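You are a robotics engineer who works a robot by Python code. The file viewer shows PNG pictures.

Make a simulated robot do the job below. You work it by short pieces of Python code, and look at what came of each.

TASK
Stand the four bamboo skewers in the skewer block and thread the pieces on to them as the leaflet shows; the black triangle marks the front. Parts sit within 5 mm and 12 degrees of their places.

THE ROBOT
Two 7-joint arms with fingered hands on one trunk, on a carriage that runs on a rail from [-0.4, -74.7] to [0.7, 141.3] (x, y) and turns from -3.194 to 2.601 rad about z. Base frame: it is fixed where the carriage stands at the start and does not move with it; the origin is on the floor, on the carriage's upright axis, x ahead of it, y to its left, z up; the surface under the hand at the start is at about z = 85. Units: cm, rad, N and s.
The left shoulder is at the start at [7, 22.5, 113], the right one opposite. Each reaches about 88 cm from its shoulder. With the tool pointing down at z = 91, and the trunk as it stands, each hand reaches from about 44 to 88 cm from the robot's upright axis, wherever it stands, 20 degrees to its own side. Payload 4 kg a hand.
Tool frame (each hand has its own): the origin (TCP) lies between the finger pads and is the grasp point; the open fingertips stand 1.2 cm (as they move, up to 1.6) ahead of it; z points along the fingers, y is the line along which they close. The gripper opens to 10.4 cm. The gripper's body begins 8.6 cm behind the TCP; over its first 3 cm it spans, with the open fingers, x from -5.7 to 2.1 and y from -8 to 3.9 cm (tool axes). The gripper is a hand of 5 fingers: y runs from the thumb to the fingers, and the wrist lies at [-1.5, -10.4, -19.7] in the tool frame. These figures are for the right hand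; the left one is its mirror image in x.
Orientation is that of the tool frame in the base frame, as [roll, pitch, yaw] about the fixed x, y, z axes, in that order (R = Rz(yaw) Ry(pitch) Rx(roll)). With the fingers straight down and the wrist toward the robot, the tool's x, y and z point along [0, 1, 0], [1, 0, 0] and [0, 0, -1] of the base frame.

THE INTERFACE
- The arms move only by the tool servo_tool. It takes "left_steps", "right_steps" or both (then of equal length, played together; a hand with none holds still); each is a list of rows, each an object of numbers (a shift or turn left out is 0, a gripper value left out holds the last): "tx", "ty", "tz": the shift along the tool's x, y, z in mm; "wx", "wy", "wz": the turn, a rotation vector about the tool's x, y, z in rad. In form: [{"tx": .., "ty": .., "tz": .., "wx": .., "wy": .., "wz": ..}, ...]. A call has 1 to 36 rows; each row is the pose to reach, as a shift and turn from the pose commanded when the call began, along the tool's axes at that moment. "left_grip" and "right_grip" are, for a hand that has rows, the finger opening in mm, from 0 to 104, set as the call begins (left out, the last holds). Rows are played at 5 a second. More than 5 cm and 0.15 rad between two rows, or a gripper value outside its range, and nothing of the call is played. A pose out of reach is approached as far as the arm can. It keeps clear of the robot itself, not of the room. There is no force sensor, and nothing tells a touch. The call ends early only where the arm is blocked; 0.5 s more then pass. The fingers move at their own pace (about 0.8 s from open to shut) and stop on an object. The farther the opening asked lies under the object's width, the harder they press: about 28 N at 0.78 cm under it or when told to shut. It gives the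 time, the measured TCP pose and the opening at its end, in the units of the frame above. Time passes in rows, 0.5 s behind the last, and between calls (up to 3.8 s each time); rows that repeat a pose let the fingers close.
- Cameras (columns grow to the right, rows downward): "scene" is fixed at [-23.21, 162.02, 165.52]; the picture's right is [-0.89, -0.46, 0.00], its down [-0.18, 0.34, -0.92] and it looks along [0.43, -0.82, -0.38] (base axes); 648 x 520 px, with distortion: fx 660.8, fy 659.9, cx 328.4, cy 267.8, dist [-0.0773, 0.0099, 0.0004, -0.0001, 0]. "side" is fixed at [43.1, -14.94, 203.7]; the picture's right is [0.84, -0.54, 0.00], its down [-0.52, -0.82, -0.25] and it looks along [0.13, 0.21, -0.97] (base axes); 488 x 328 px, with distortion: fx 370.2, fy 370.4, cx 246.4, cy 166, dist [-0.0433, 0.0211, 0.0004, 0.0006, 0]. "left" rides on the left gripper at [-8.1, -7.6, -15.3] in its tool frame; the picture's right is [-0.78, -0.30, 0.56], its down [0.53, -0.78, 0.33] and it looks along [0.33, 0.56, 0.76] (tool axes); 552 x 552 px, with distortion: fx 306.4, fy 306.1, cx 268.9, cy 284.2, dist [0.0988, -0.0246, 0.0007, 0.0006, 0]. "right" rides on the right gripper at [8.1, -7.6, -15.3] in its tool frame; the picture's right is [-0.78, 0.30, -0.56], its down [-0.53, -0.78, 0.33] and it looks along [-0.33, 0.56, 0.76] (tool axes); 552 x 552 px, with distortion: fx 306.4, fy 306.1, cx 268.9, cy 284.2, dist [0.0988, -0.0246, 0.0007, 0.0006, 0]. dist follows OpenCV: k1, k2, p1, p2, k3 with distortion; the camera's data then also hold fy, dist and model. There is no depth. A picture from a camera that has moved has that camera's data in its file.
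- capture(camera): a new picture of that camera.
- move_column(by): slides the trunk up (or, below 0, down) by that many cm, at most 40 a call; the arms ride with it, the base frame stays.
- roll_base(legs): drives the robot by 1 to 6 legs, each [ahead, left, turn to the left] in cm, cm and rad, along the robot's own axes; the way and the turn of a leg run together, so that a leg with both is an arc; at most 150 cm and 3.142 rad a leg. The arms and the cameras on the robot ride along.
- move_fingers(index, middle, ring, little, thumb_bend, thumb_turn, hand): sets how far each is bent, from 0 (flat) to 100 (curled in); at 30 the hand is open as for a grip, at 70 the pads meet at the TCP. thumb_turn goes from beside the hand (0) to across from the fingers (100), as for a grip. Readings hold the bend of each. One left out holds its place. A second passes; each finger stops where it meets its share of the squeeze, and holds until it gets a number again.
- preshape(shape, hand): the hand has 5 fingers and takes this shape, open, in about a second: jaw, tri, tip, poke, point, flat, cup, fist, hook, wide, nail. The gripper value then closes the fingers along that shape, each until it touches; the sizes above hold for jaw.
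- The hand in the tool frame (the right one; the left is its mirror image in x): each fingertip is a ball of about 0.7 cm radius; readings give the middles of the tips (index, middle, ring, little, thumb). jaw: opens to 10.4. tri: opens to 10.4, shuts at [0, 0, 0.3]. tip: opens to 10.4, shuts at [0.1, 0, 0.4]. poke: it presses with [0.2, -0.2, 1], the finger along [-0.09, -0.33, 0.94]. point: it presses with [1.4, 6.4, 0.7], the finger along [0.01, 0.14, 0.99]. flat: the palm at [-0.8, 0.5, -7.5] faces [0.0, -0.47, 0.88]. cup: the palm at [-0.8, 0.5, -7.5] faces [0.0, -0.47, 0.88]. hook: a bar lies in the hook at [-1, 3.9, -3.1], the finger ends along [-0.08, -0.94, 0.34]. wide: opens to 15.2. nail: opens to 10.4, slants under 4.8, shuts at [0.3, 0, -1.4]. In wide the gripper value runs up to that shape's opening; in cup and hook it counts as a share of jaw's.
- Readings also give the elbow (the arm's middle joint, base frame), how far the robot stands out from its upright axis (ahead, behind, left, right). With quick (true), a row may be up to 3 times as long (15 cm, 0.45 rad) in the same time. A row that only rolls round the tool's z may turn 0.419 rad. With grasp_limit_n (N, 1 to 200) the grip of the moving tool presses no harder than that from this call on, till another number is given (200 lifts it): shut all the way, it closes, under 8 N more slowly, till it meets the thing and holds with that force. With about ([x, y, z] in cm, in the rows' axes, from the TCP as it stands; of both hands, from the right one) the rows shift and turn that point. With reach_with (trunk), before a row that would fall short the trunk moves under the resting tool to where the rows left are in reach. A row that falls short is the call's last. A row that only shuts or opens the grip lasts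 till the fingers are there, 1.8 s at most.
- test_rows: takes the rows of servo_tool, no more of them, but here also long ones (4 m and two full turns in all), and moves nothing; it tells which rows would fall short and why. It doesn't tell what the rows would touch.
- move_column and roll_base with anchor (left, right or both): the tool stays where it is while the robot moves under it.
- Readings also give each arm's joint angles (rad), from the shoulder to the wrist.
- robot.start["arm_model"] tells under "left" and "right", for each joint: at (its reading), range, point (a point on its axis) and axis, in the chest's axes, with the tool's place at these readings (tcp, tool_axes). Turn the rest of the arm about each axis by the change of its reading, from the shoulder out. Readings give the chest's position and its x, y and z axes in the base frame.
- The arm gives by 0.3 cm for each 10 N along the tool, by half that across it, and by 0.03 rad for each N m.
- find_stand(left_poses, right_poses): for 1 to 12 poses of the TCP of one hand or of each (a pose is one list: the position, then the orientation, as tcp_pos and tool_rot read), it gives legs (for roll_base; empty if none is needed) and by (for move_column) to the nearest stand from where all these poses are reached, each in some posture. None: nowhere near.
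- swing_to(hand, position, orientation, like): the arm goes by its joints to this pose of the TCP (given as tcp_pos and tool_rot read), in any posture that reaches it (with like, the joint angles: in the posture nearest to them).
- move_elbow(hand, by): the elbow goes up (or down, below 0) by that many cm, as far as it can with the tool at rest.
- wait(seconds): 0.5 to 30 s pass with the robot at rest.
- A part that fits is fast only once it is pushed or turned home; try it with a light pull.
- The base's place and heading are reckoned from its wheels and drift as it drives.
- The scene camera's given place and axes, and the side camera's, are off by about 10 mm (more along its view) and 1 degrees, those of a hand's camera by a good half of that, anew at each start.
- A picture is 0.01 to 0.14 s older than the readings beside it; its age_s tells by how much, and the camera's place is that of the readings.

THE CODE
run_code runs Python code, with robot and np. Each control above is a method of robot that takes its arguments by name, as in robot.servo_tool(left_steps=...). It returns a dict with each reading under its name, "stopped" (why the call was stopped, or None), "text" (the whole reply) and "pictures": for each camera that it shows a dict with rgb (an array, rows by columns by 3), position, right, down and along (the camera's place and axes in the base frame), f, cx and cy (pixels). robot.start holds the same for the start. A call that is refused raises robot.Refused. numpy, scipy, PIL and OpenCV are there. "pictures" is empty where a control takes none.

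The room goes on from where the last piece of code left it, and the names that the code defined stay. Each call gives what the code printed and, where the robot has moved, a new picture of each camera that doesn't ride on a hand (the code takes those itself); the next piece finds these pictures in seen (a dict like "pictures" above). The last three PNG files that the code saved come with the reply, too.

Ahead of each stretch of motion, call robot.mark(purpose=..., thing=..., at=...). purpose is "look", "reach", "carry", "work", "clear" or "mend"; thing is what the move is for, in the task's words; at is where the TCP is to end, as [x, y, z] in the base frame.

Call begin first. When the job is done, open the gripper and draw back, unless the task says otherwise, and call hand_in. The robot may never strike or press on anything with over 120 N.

Request:
begin()

```text
The code runs in /workdir/runs/start0.
time_s: 0.0
left_tcp_pos: [50.3, 38.13, 118.36]
left_tool_rot: [3.14, 0.0, 1.571]
left_opening: 10.37
left_shape: jaw
left_bend: [30.0, 30.0, 30.0, 30.0, 30.0, 97.0]
left_fingertips: [[-0.56, 5.82, 0.31], [1.07, 5.92, 0.39], [2.83, 6.0, 0.03], [4.29, 5.7, -1.91], [0.05, -5.92, 0.14]]
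left_joint angles: [1.391, 1.007, -0.436, 1.777, 1.218, -2.011, 0.45]
left_elbow: [26.06, 50.54, 111.71]
right_tcp_pos: [49.48, -3.81, 109.96]
right_tool_rot: [-3.142, 0.0, 1.571]
right_opening: 10.36
right_shape: jaw
right_bend: [30.0, 30.0, 30.0, 30.0, 30.0, 97.0]
right_fingertips: [[0.64, 5.83, 0.24], [-1.12, 5.93, 0.39], [-2.8, 5.81, 0.01], [-4.25, 5.72, -1.92], [-0.07, -5.89, 0.28]]
right_joint angles: [1.663, 0.419, -1.133, 1.965, -1.986, 1.916, -1.78]
right_elbow: [38.47, -34.49, 116.74]
trunk travel left (down, up): [-62.5, 31.5]
robot x, y, heading: [-0.02, -0.13, 0.003]
stands out: [57.8, 22.8, 163.3, 96.8]
chest position: [-0.06, -0.01, 112.93]
chest axes: [[1.0, 0.0, 0.0], [0.0, 1.0, 0.0], [0.0, 0.0, 1.0]]
at 0 s; pictures: scene, side
```

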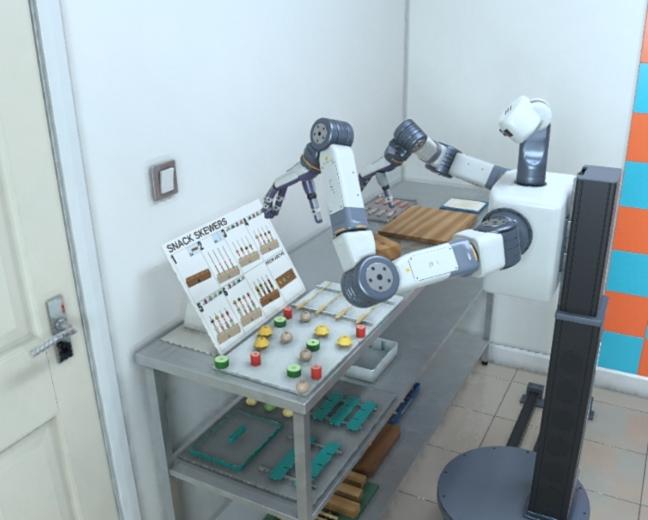

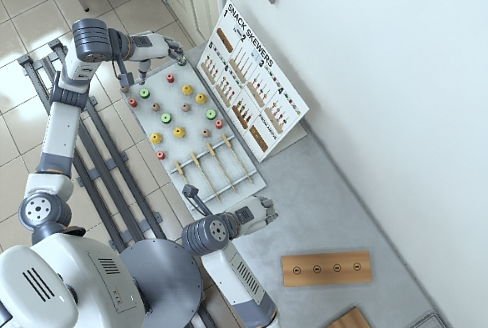

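```python
from PIL import Image
import cv2, json
print(robot.start.keys())
print(json.dumps(robot.start['arm_model'],default=str))
P={}
for c in ['left','right','scene','side']:
    r=robot.capture(camera=c)
    P[c]=r['pictures'][c]
    print(c,{k:v for k,v in P[c].items() if k!='rgb'})
def save(im,name,s=1,box=None):
    if isinstance(im,dict): im=im['rgb']
    im=np.asarray(im)
    if box is not None: im=im[box[1]:box[3],box[0]:box[2]]
    if s!=1: im=cv2.resize(im,None,fx=s,fy=s,interpolation=cv2.INTER_CUBIC)
    Image.fromarray(im).save(name)
save(P['left'],'l.png',2);save(P['right'],'r.png',2);save(P['side'],'s.png',3)
```

```text
dict_keys(['stopped', 'text', 'time_s', 'left_tcp_pos', 'left_tool_rot', 'left_opening', 'left_shape', 'left_bend', 'left_fingertips', 'left_joint angles', 'left_elbow', 'right_tcp_pos', 'right_tool_rot', 'right_opening', 'right_shape', 'right_bend', 'right_fingertips', 'right_joint angles', 'right_elbow', 'trunk travel left (down, up)', 'robot x, y, heading', 'stands out', 'chest position', 'chest axes', 'pictures', 'arm_model'])
{"left": {"at": [1.39155, 1.00671, -0.43651, 1.7764, 1.21824, -2.0101, 0.45029], "range": [[-1.15192, 2.96706], [-0.40143, 2.56563], [-2.56563, 2.56563], [0.03491, 2.51327], [-2.86234, 2.86234], [-2.00713, 2.00713], [-3.00197, 3.00197]], "point": [[7.0, 15.5, 0.0], [7.0, 22.5, 0.0], [12.36, 31.12, -0.97], [25.91, 50.78, -1.58], [31.19, 48.31, 7.07], [39.79, 39.74, 25.13], [43.1, 39.74, 20.74]], "axis": [[0.0, -1.0, 0.0], [0.1783, 0.0, 0.984], [-0.526, -0.8451, 0.0953], [0.6782, -0.4845, -0.5525], [-0.395, 0.3937, -0.83], [-0.3474, -0.9004, -0.2618], [-0.6018, 0.0, 0.7987]], "slides": [false, false, false, false, false, false, false], "tcp": [50.23, 38.24, 5.4], "tool_axes": [[-0.0002, 1.0, -0.0001], [1.0, 0.0002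, -0.0001], [-0.0001, -0.0001, -1.0]]}, "right": {"at": [1.66295, 0.41801, -1.13272, 1.96454, -1.98584, 1.91655, -1.78111], "range": [[-1.15192, 2.96706], [-0.40143, 2.56563], [-2.56563, 2.56563], [0.03491, 2.51327], [-2.86234, 2.86234], [-2.00713, 2.00713], [-3.00197, 3.00197]], "point": [[7.0, -15.5, 0.0], [7.0, -22.5, 0.0], [16.28, -26.64, 0.86], [38.59, -34.65, 3.77], [40.04, -25.34, 8.26], [39.02, -5.32, 16.73], [42.33, -5.32, 12.34]], "axis": [[0.0, -1.0, 0.0], [0.0921, 0.0, -0.9958], [0.91, -0.406, 0.0842], [-0.2549, -0.3876, 0.8859], [-0.0471, 0.92, 0.389], [-0.7811, 0.2088, -0.5885], [0.6018, 0.0002, -0.7986]], "slides": [false, false, false, false, false, false, false], "tcp": [49.46, -3.82, -3.0], "tool_axes": [[-0.0001, 1.0, 0.0002], [1.0, 0.0001, 0.0], [0.0, 0.0002, -1.0]]}}
left {'position': array([ 42.53,  30.19, 133.77]), 'right': array([-0.2954, -0.7759, -0.5574]), 'down': array([-0.7766,  0.5349, -0.3328]), 'along': array([ 0.5564,  0.3345, -0.7606]), 'f': 306.4, 'cx': 268.9, 'cy': 284.2, 'fy': 306.1, 'dist': array([ 0.0988, -0.0246,  0.0007,  0.0006,  0.    ]), 'model': 'radial', 'age_s': 0.049}
right {'position': array([ 41.81,   4.28, 125.29]), 'right': array([ 0.296 , -0.777 ,  0.5555]), 'down': array([-0.777 , -0.5342, -0.333 ]), 'along': array([ 0.5555, -0.3331, -0.7619]), 'f': 306.4, 'cx': 268.9, 'cy': 284.2, 'fy': 306.1, 'dist': array([ 0.0988, -0.0246,  0.0007,  0.0006,  0.    ]), 'model': 'radial', 'age_s': 0.045}
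scene {'position': array([-23.21, 162.02, 165.52]), 'right': array([-0.8864, -0.4628,  0.    ]), 'down': array([-0.1768,  0.3386, -0.9242]), 'along': array([ 0.4278, -0.8192, -0.3819]), 'f': 660.8, 'cx': 328.4, 'cy': 267.8, 'fy': 659.9, 'dist': array([-0.0773,  0.0099,  0.0004, -0.0001,  0.    ]), 'model': 'radial', 'age_s': 0.064}
side {'position': array([ 43.1 , -14.94, 203.7 ]), 'right': array([ 0.844 , -0.5363,  0.    ]), 'down': array([-0.5191, -0.8169, -0.2514]), 'along': array([ 0.1348,  0.2122, -0.9679]), 'f': 370.2, 'cx': 246.4, 'cy': 166.0, 'fy': 370.4, 'dist': array([-0.0433,  0.0211,  0.0004,  0.0006,  0.    ]), 'model': 'radial', 'age_s': 0.098}
at 0 s; pictures: l.png, r.png, s.png
```

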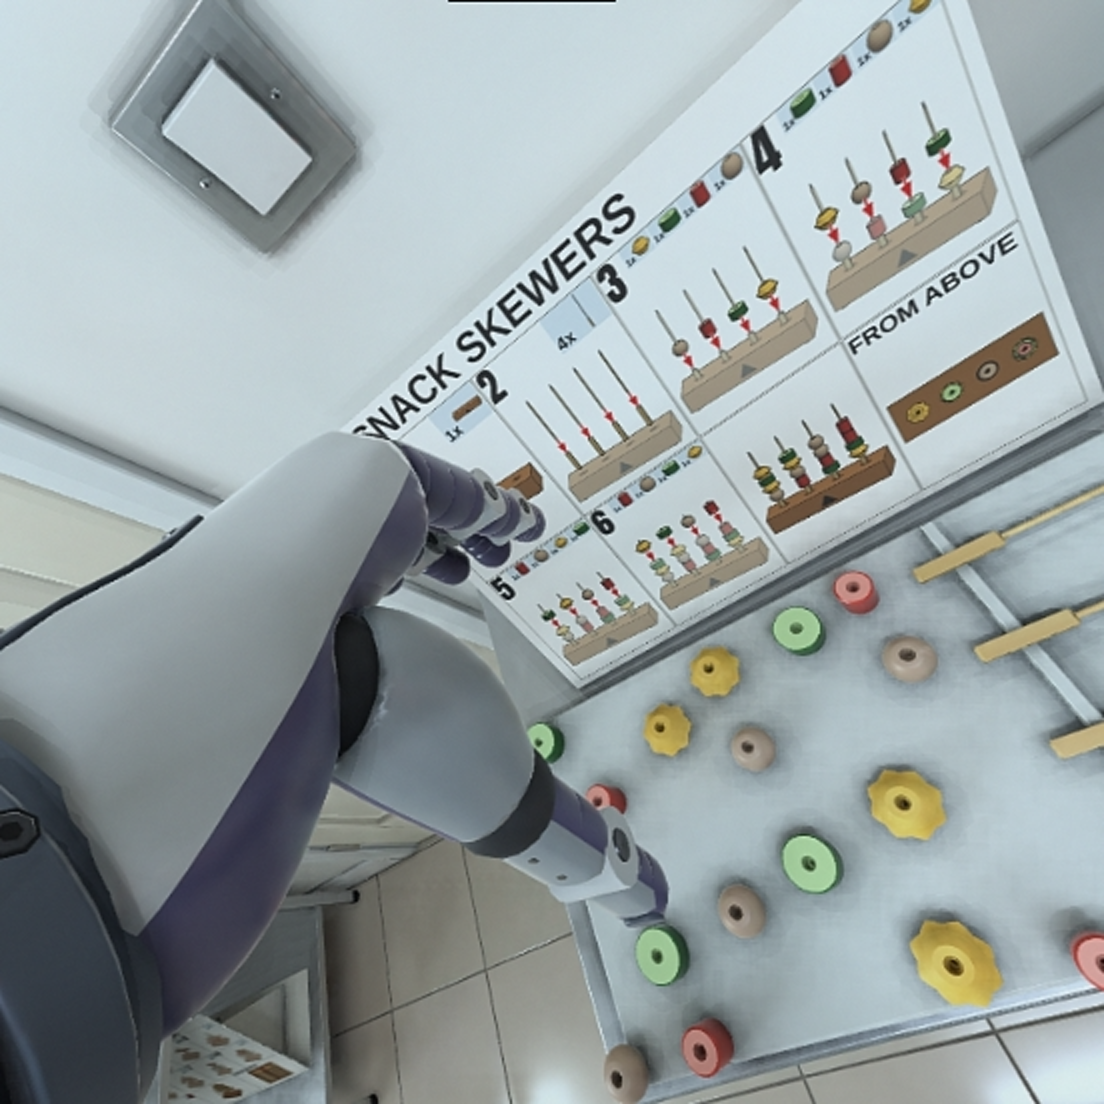

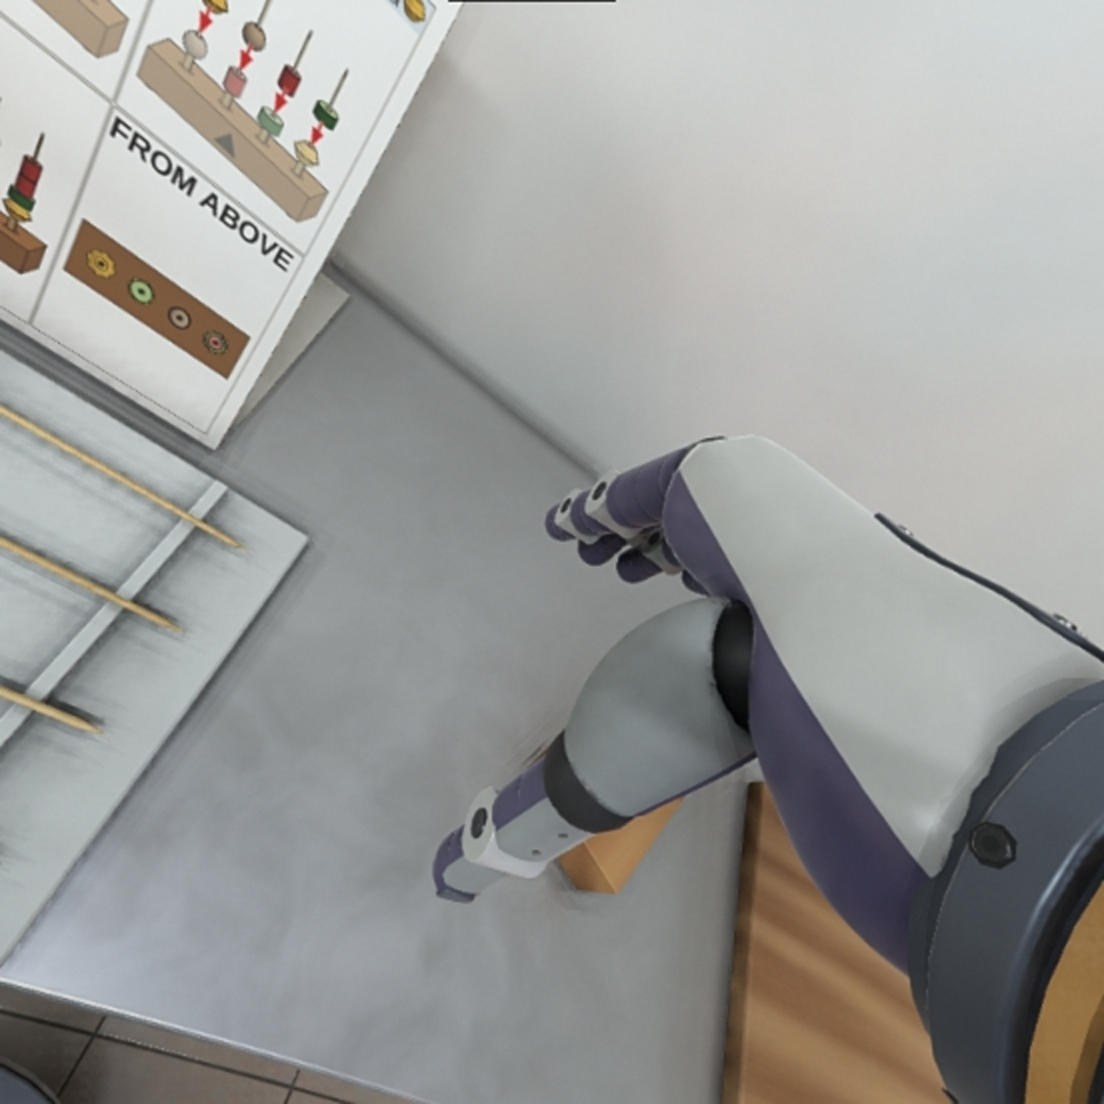

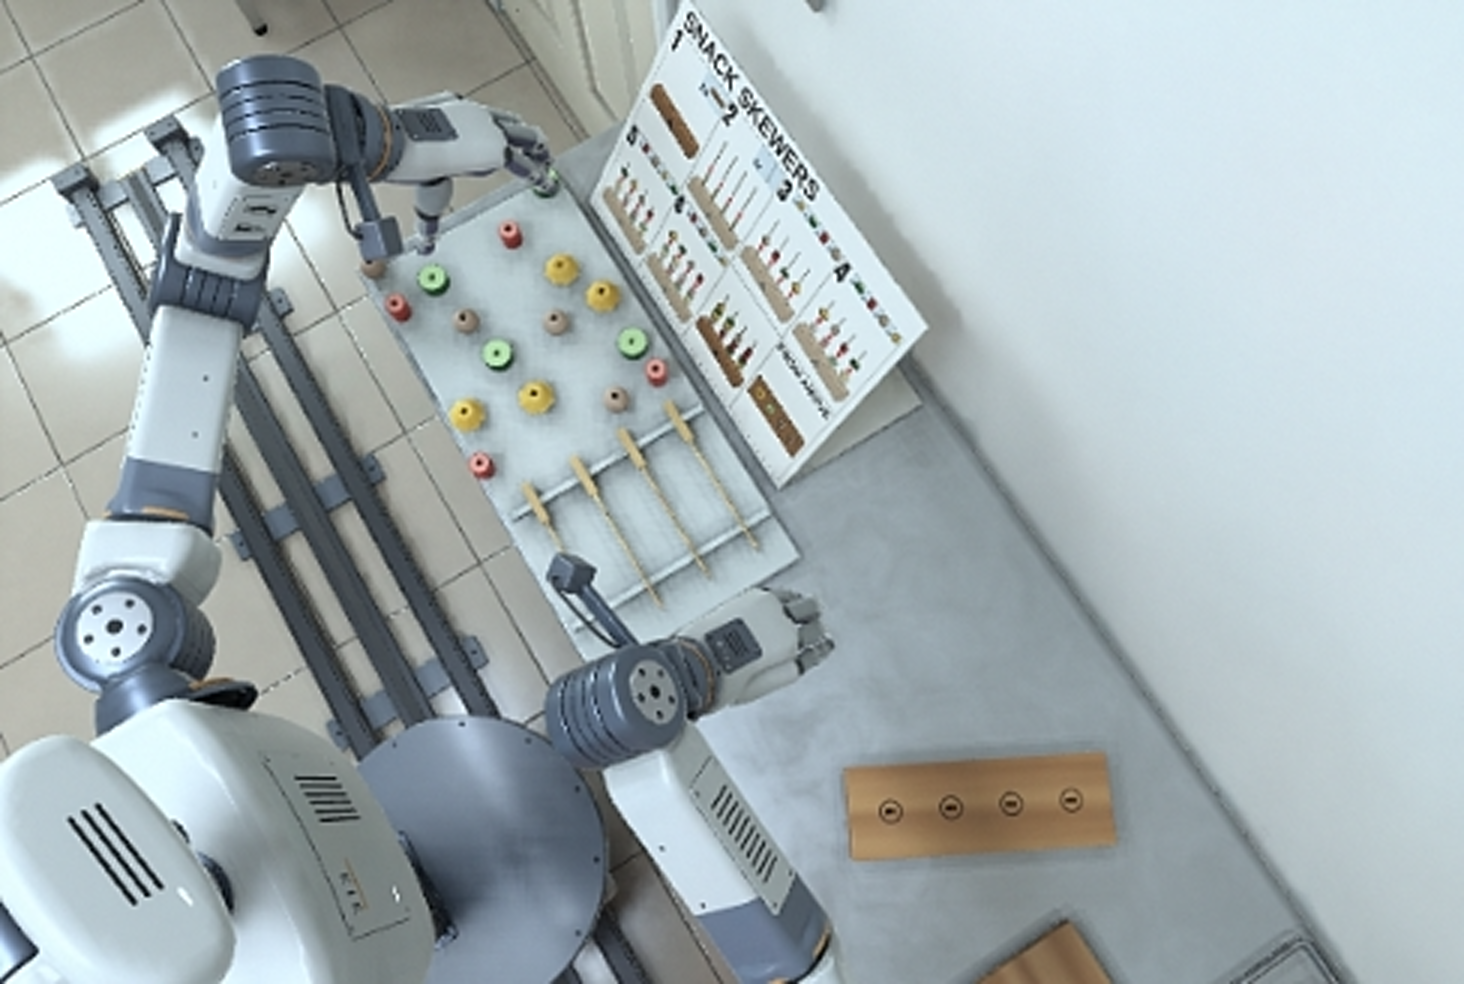

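```python
from scipy.spatial.transform import Rotation as Rot
def KD(p):
    K=np.array([[p['f'],0,p['cx']],[0,p.get('fy',p['f']),p['cy']],[0,0,1.]]);return K,np.array(p['dist'],float)
def CR(p): return np.array([p['right'],p['down'],p['along']],float)
def ray(p,uv):
    K,D=KD(p); uv=np.array(uv,float).reshape(-1,1,2)
    n=cv2.undistortPointsIter(uv,K,D,None,None,(cv2.TERM_CRITERIA_COUNT,50,0)).reshape(-1,2)
    d=np.c_[n,np.ones(len(n))]@CR(p); d/=np.linalg.norm(d,axis=1)[:,None]
    return d
def proj(p,X):
    X=np.array(X,float).reshape(-1,3);K,D=KD(p)
    c=(X-p['position'])@CR(p).T
    return cv2.projectPoints(c,np.zeros(3),np.zeros(3),K,D)[0].reshape(-1,2)
def onz(p,uv,z):
    d=ray(p,uv);o=np.array(p['position'])
    return o+d*((z-o[2])/d[:,2])[:,None]
def tri(obs):
    A=np.zeros((3,3));b=np.zeros(3)
    for p,uv in obs:
        d=ray(p,uv)[0];M=np.eye(3)-np.outer(d,d);A+=M;b+=M@p['position']
    X=np.linalg.solve(A,b)
    return X,[np.round(proj(p,X)[0]-uv,1) for p,uv in obs]
def ortho(p,o,ex,ey,w,h,res):
    u,v=np.meshgrid(np.arange(int(w*res))/res,np.arange(int(h*res))/res)
    X=np.array(o)+u[...,None]*np.array(ex)+v[...,None]*np.array(ey)
    uv=proj(p,X.reshape(-1,3)).reshape(u.shape+(2,)).astype(np.float32)
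    return cv2.remap(p['rgb'],uv[...,0],uv[...,1],cv2.INTER_CUBIC)
np.set_printoptions(precision=2,suppress=True,linewidth=160)
P0=P
# leaflet corners
TL=tri([(P['side'],(688/3,0)),(P['scene'],(162,245))]);TR=tri([(P['side'],(928/3,325/3)),(P['scene'],(257,198))])
BR=tri([(P['side'],(778/3,487/3)),(P['scene'],(305,291)),(P['right'],(107.5,224.5))]);BL=tri([(P['side'],(590/3,198/3)),(P['scene'],(221,355)),(P['left'],(290,344))])
print(TL,TR,BR,BL,sep='\n')
ex=BR[0]-BL[0];W=np.linalg.norm(ex);ex/=W;ey=BR[0]-TR[0];ey-=ex*(ey@ex);H=np.linalg.norm(ey);ey/=H
print(W,H)
o=BL[0]-ey*(H+1)-ex*2
save(ortho(P['left'],o,ex,ey,W+4,H+3,36),'l.png')
save(ortho(P['right'],o,ex,ey,W+4,H+3,30),'r.png')
save(P['scene'],'s.png',4,(150,180,430,420))
```

```text
(array([ 79.04,  50.96, 111.05]), [array([ 0.2, -0.5]), array([0.5, 0.3])])
(array([ 79.02,   9.81, 111.74]), [array([ 0.6, -1. ]), array([1. , 0.4])])
(array([63.75, 10.29, 86.  ]), [array([-1.1, -1.6]), array([-0.2, -0. ]), array([4.9, 3.7])])
(array([63.99, 51.45, 85.7 ]), [array([-0.8,  0.4]), array([-1.2, -0.4]), array([ 0.8, -0.6])])
41.160361091228026 29.926962956884406
at 0 s; pictures: l.png, r.png, s.png
```

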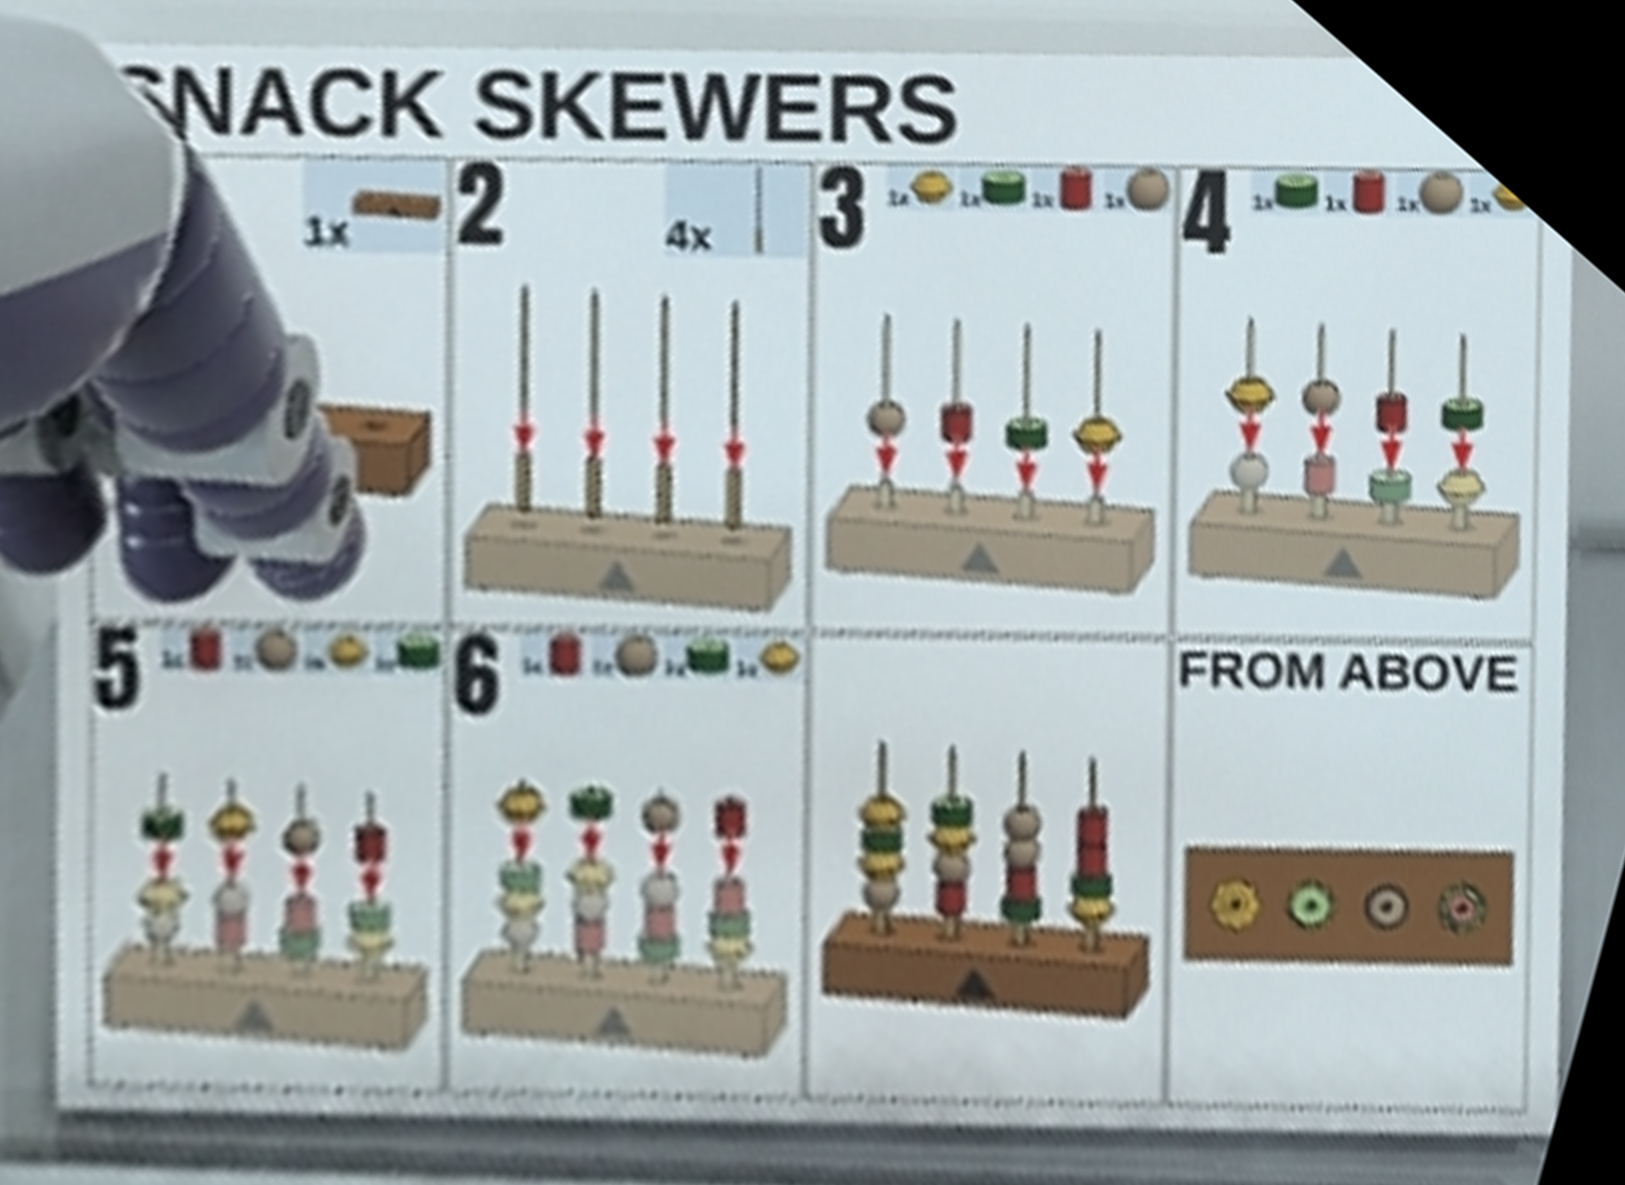

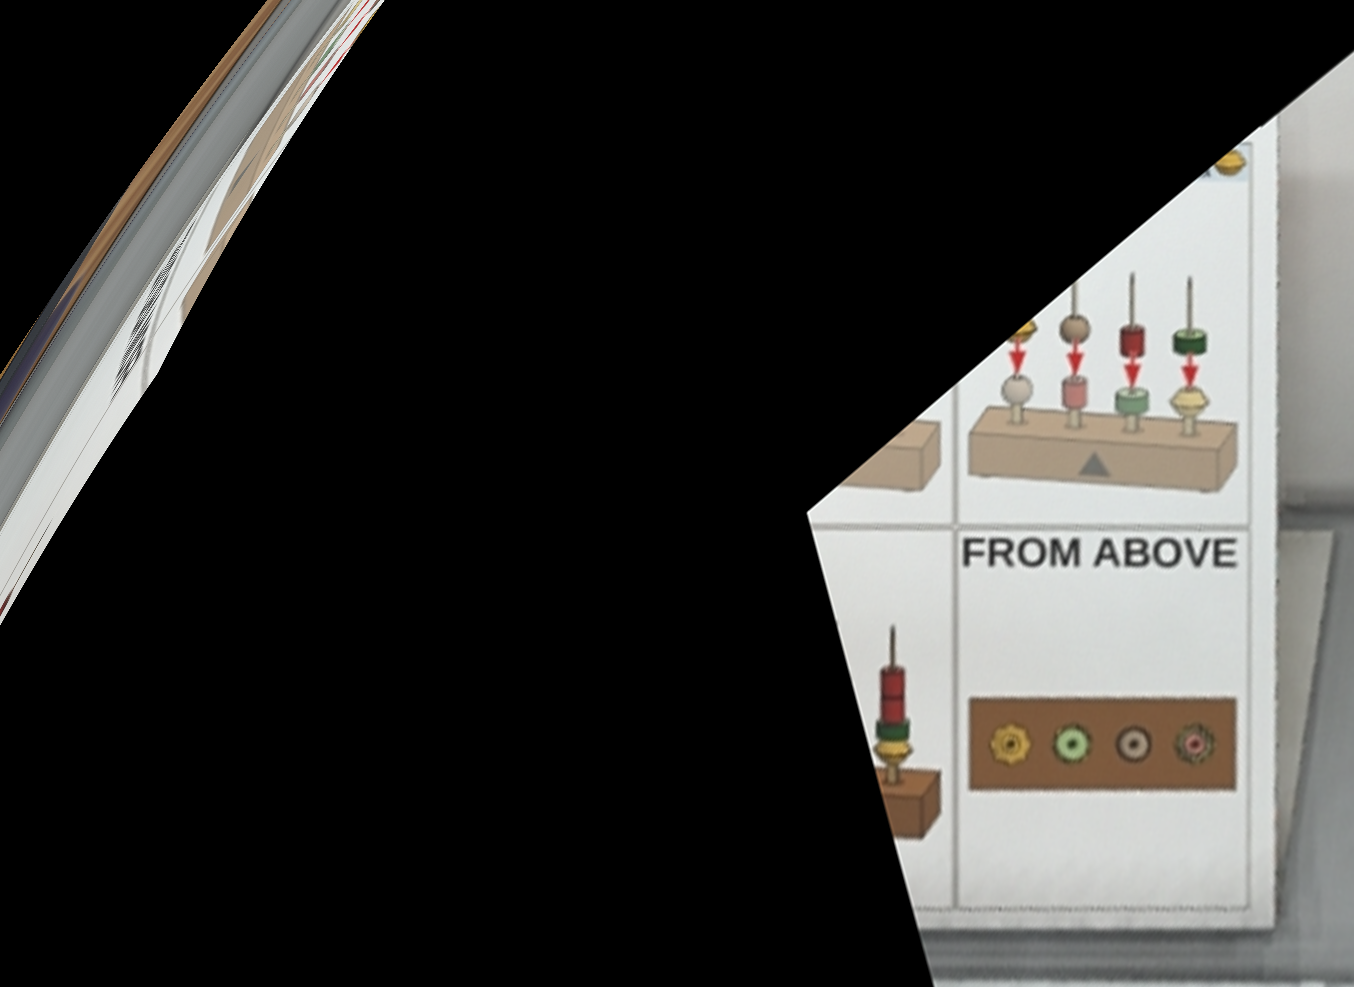

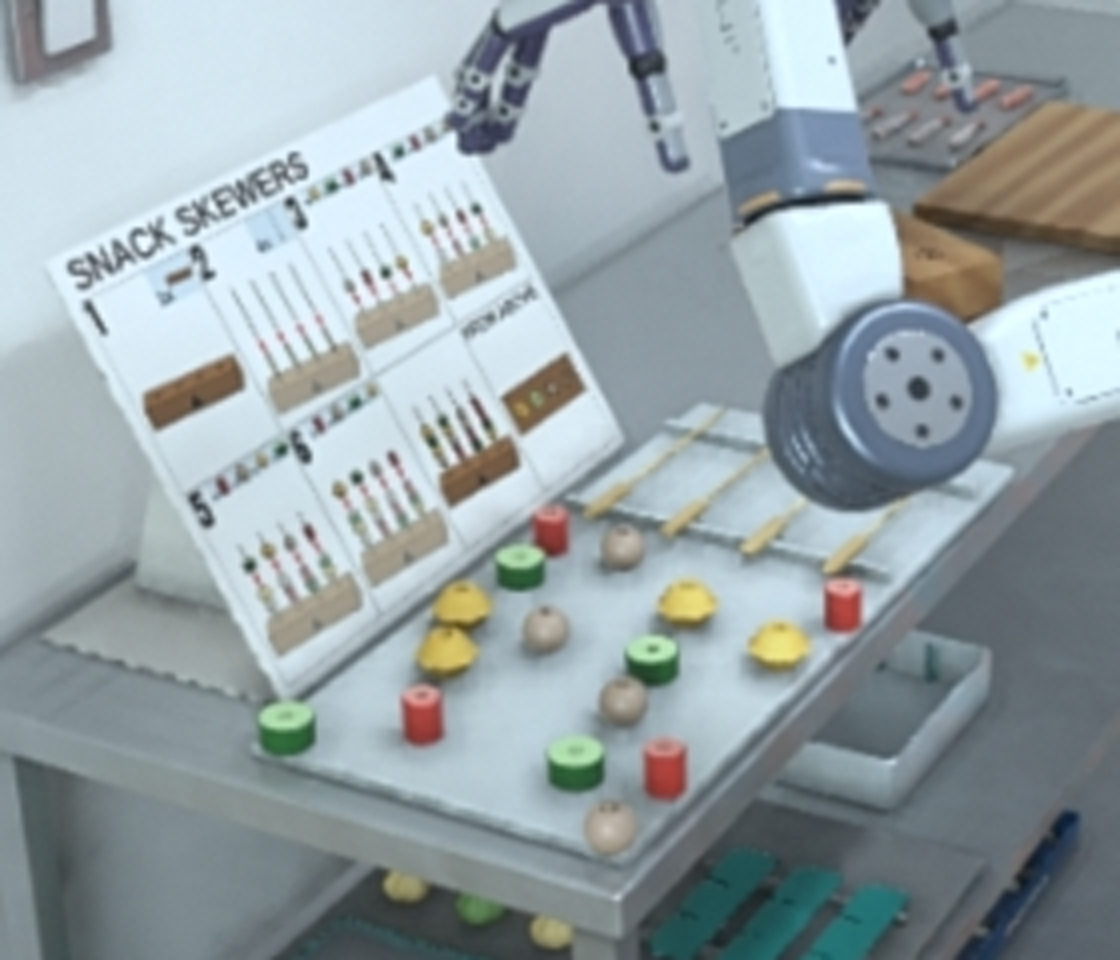

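```python
def avgcap(c,n=6):
    ps=[robot.capture(camera=c)['pictures'][c] for i in range(n)]
    p=dict(ps[-1]);p['rgb']=np.mean([q['rgb'].astype(float) for q in ps],0).round().astype(np.uint8);return p
for c in P0: P0[c]=avgcap(c)
save(P0['side'],'a.png',10,(270,235,390,305))
save(P0['scene'],'b.png',10,(350,190,450,280))
save(P0['left'],'c.png',4,(250,230,552,552))
```

```text
at 0 s; pictures: a.png, b.png, c.png
```

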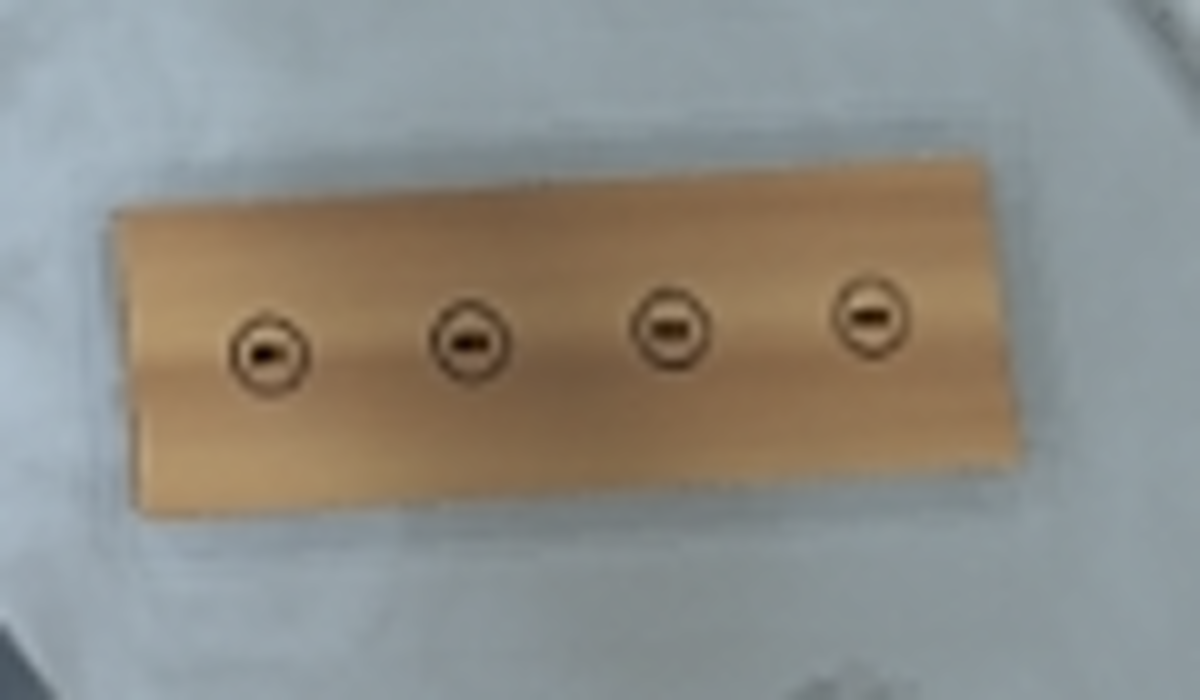

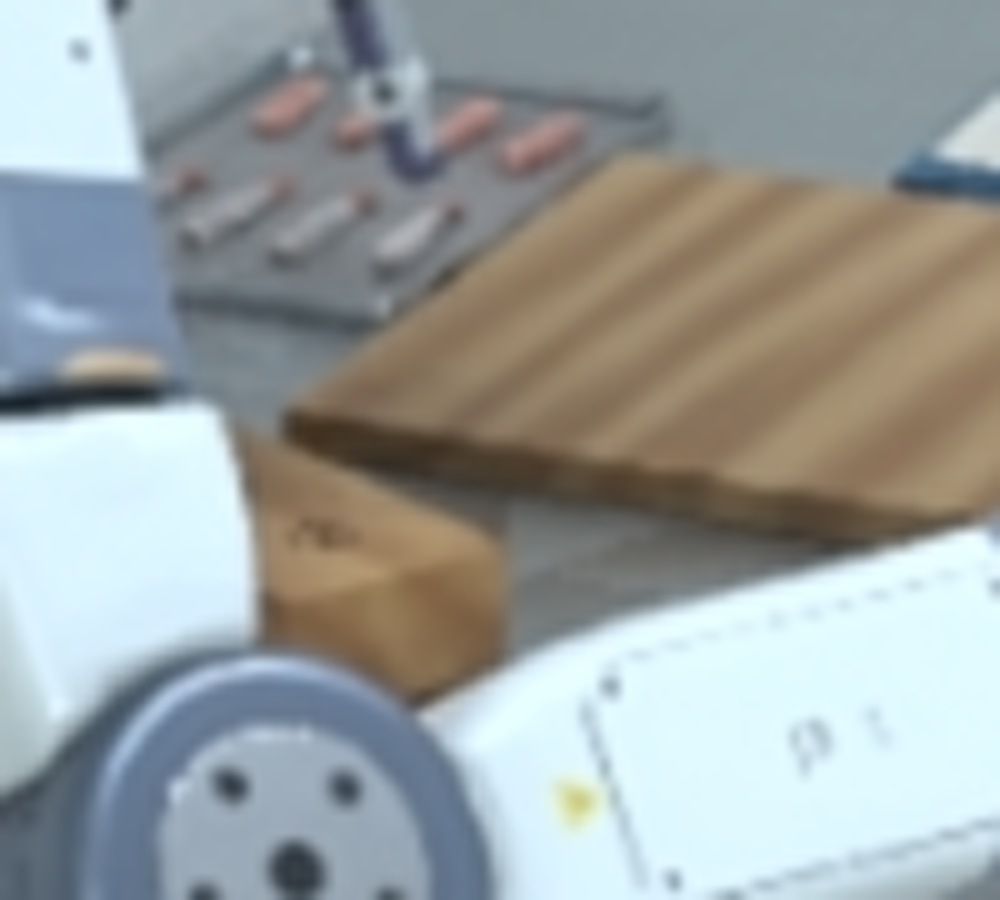

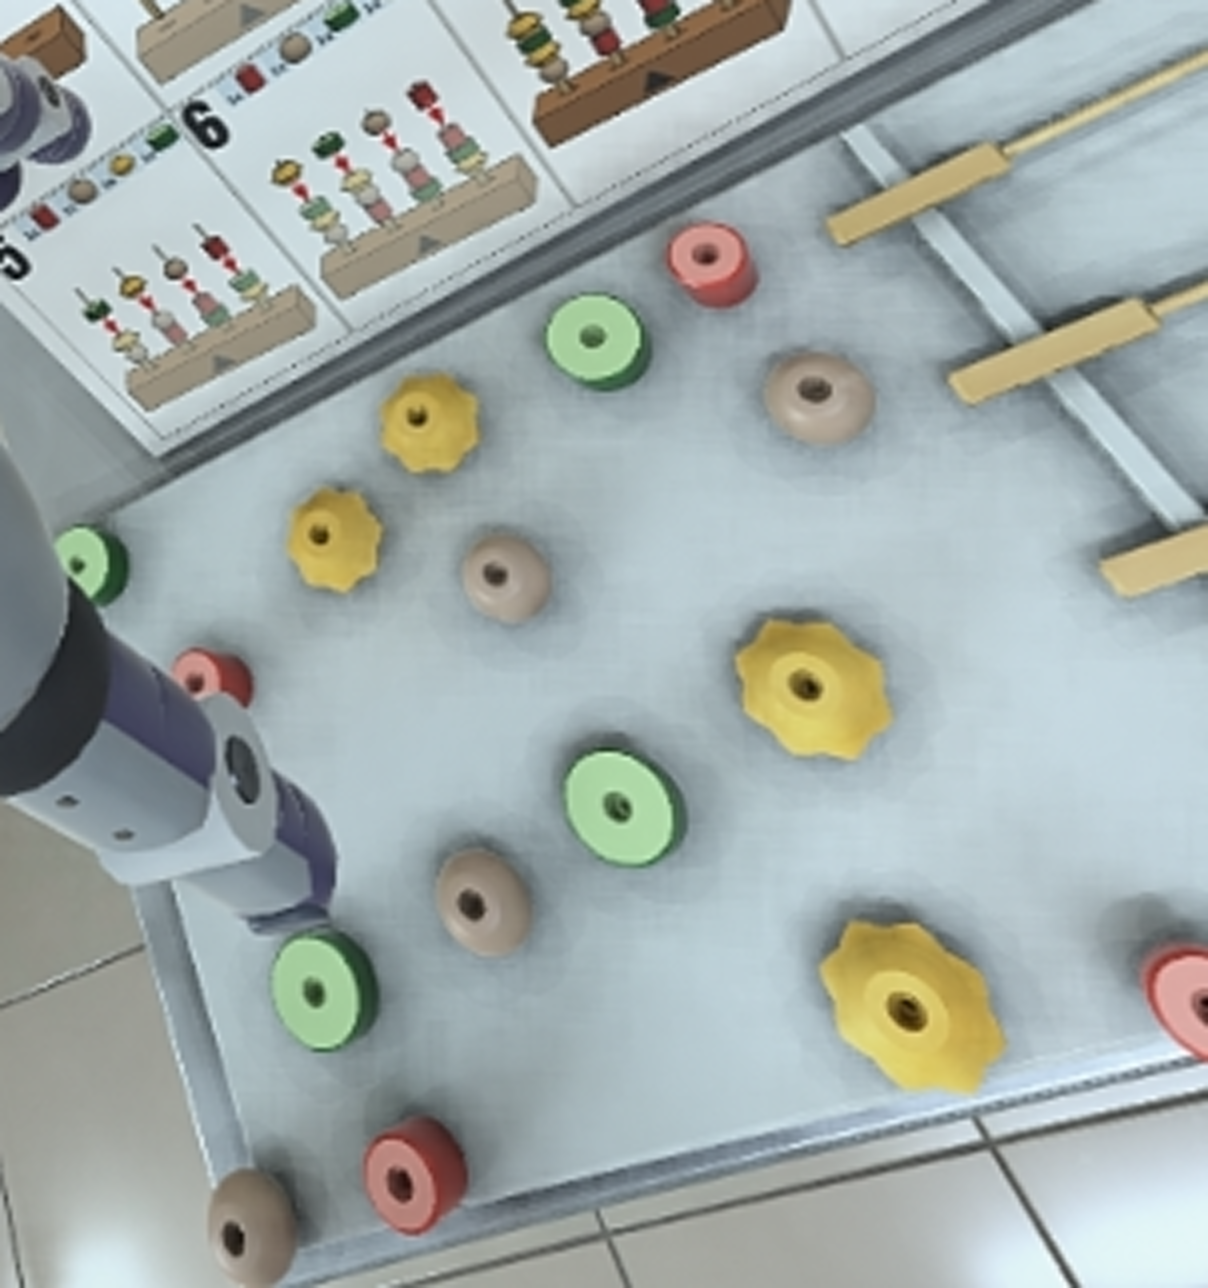

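```python
def px(X,Y,s,o=(0,0)): return (o[0]+(X+.5)/s-.5,o[1]+(Y+.5)/s-.5)
obs0={'R1':((706,256),(656,370),(551,513)),'G1':((592,336),(633,341),(520,554)),'B1':((814,389),(617,397),(622,530)),
'Y1':((416,416),(603,294),(462,586)),'Y2':((318,535),(562,266),(447,630)),'B2':((494,574),(556,319),(545,610)),'Y3':((805,685),(535,395),(687,584)),
'G2':((617,806),(497,353),(652,648)),'B3':((471,905),(467,318),(622,681)),'G3':((314,993),(433,277),(575,749)),'R2':((400,1183),(397,303),(664,747)),
'B4':((233,1238),(371,264),(610,806)),'Y4':((906,1012),(466,412),(778,625)),'R3':((1207,1004),(482,463),(843,585)),'R4':((196,683),(511,231),(422,694)),'G4':((77,565),(547,180),(287,714))}
for k,(a,b,c) in obs0.items():
    print(k,*tri([(P0['left'],px(*a,4,(250,230))),(P0['side'],px(*b,3)),(P0['scene'],px(*c,4,(150,180)))]))
H0=onz(P0['side'],[px(*q,10,(270,235)) for q in [(269,355),(470,342),(671,329),(871,317)]],90);print(H0,np.linalg.norm(np.diff(H0,axis=0),axis=1))
print(onz(P0['side'],[px(*q,10,(270,235)) for q in [(118,210),(985,155),(1025,462),(140,520)]],90))
print(tri([(P0['side'],px(269,355,10,(270,235))),(P0['scene'],px(322,533,10,(350,190)))]))
print(tri([(P0['side'],px(118,210,10,(270,235))),(P0['scene'],px(395,575,10,(350,190)))]))
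def grid(im,x0,y0,res,step=5):
    im=im.copy()
    for x in range(int(x0)//step*step,0,-step):
        v=int((x0-x)*res)
        if 0<=v<im.shape[0]: cv2.line(im,(0,v),(12,v),(255,0,0),1);cv2.putText(im,str(x),(14,v+4),0,.45,(255,0,0))
    for y in range(int(y0)//step*step,-150,-step):
        u=int((y0-y)*res)
        if 0<=u<im.shape[1]: cv2.line(im,(u,0),(u,12),(255,0,0),1);cv2.putText(im,str(y),(u-8,26),0,.45,(255,0,0))
    return im
def top(p,x0,y0,w,h,z,res): return grid(ortho(p,[x0,y0,z],[0,-1,0],[-1,0,0],w,h,res),x0,y0,res)
save(top(P0['side'],90,65,110,65,86.5,14),'a.png');save(top(P0['left'],70,60,60,40,86.5,22),'b.png');save(top(P0['right'],70,35,60,40,86.5,22),'c.png')
```

```text
R1 [59.04 28.03 89.02] [array([ 3.5, -2.6]), array([-0.9, -1. ]), array([-0.3,  0.8])]
G1 [58.72 32.6  88.2 ] [array([ 2.8, -2.2]), array([-1. , -0.7]), array([-0.5,  0.5])]
B1 [53.8  27.78 88.83] [array([ 4.3, -3.3]), array([-1.1, -1.2]), array([-0.3,  0.9])]
Y1 [58.82 39.21 88.91] [array([ 3.7, -1.9]), array([-0.9, -1.4]), array([-0.3,  0.5])]
Y2 [56.56 44.59 89.03] [array([ 3.6, -1.6]), array([-1.1, -1.2]), array([-0.6,  0.2])]
B2 [52.75 39.42 88.84] [array([ 3.9, -2. ]), array([-1.1, -1.2]), array([-0.6,  0.4])]
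Y3 [46.38 32.8  89.04] [array([ 5.9, -2. ]), array([-1. , -1.4]), array([-0.5,  0.7])]
G2 [45.24 39.61 88.24] [array([ 4.8, -0.7]), array([-0.9, -1. ]), array([-0.9,  0.3])]
B3 [44.31 44.94 88.91] [array([ 5. , -1.8]), array([-1.4, -1.2]), array([-1. ,  0.2])]
G3 [43.57 51.68 88.19] [array([ 4. , -0.1]), array([-0.8, -0.9]), array([-1.1, -0.1])]
R2 [38.57 50.57 89.11] [array([5.1, 0.1]), array([-1. , -0.9]), array([-1.5, -0.1])]
B4 [38.45 56.78 88.8 ] [array([5.8, 1.1]), array([-0.8, -1.4]), array([-1.4, -0.2])]
Y4 [38.96 35.15 89.13] [array([ 7.2, -1.7]), array([-1.2, -1.4]), array([-0.8,  0.7])]
R3 [37.59 29.08 89.28] [array([10.4, -1.5]), array([-1.4, -1.4]), array([-1.2,  1. ])]
R4 [53.81 51.57 88.94] [array([ 3.5, -1.2]), array([-1.1, -1. ]), array([-0.8, -0.1])]
G4 [60.62 55.61 87.89] [array([ 2.9, -1.2]), array([-1.2, -0.7]), array([-1.1, -0.3])]
[[ 54.37 -24.88  90.  ]
 [ 59.62 -27.79  90.  ]
 [ 64.88 -30.72  90.  ]
 [ 70.12 -33.68  90.  ]] [6.   6.02 6.02]
[[ 52.92 -18.98  90.  ]
 [ 75.84 -31.73  90.  ]
 [ 71.5  -39.51  90.  ]
 [ 48.53 -26.72  90.  ]]
(array([ 54.48, -24.71,  91.03]), [array([ 0.4, -0.7]), array([0.7, 0. ])])
(array([ 51.45, -19.38,  92.06]), [array([-2.8,  3.8]), array([-4.4, -0.5])])
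at 0 s; pictures: a.png, b.png, c.png
```

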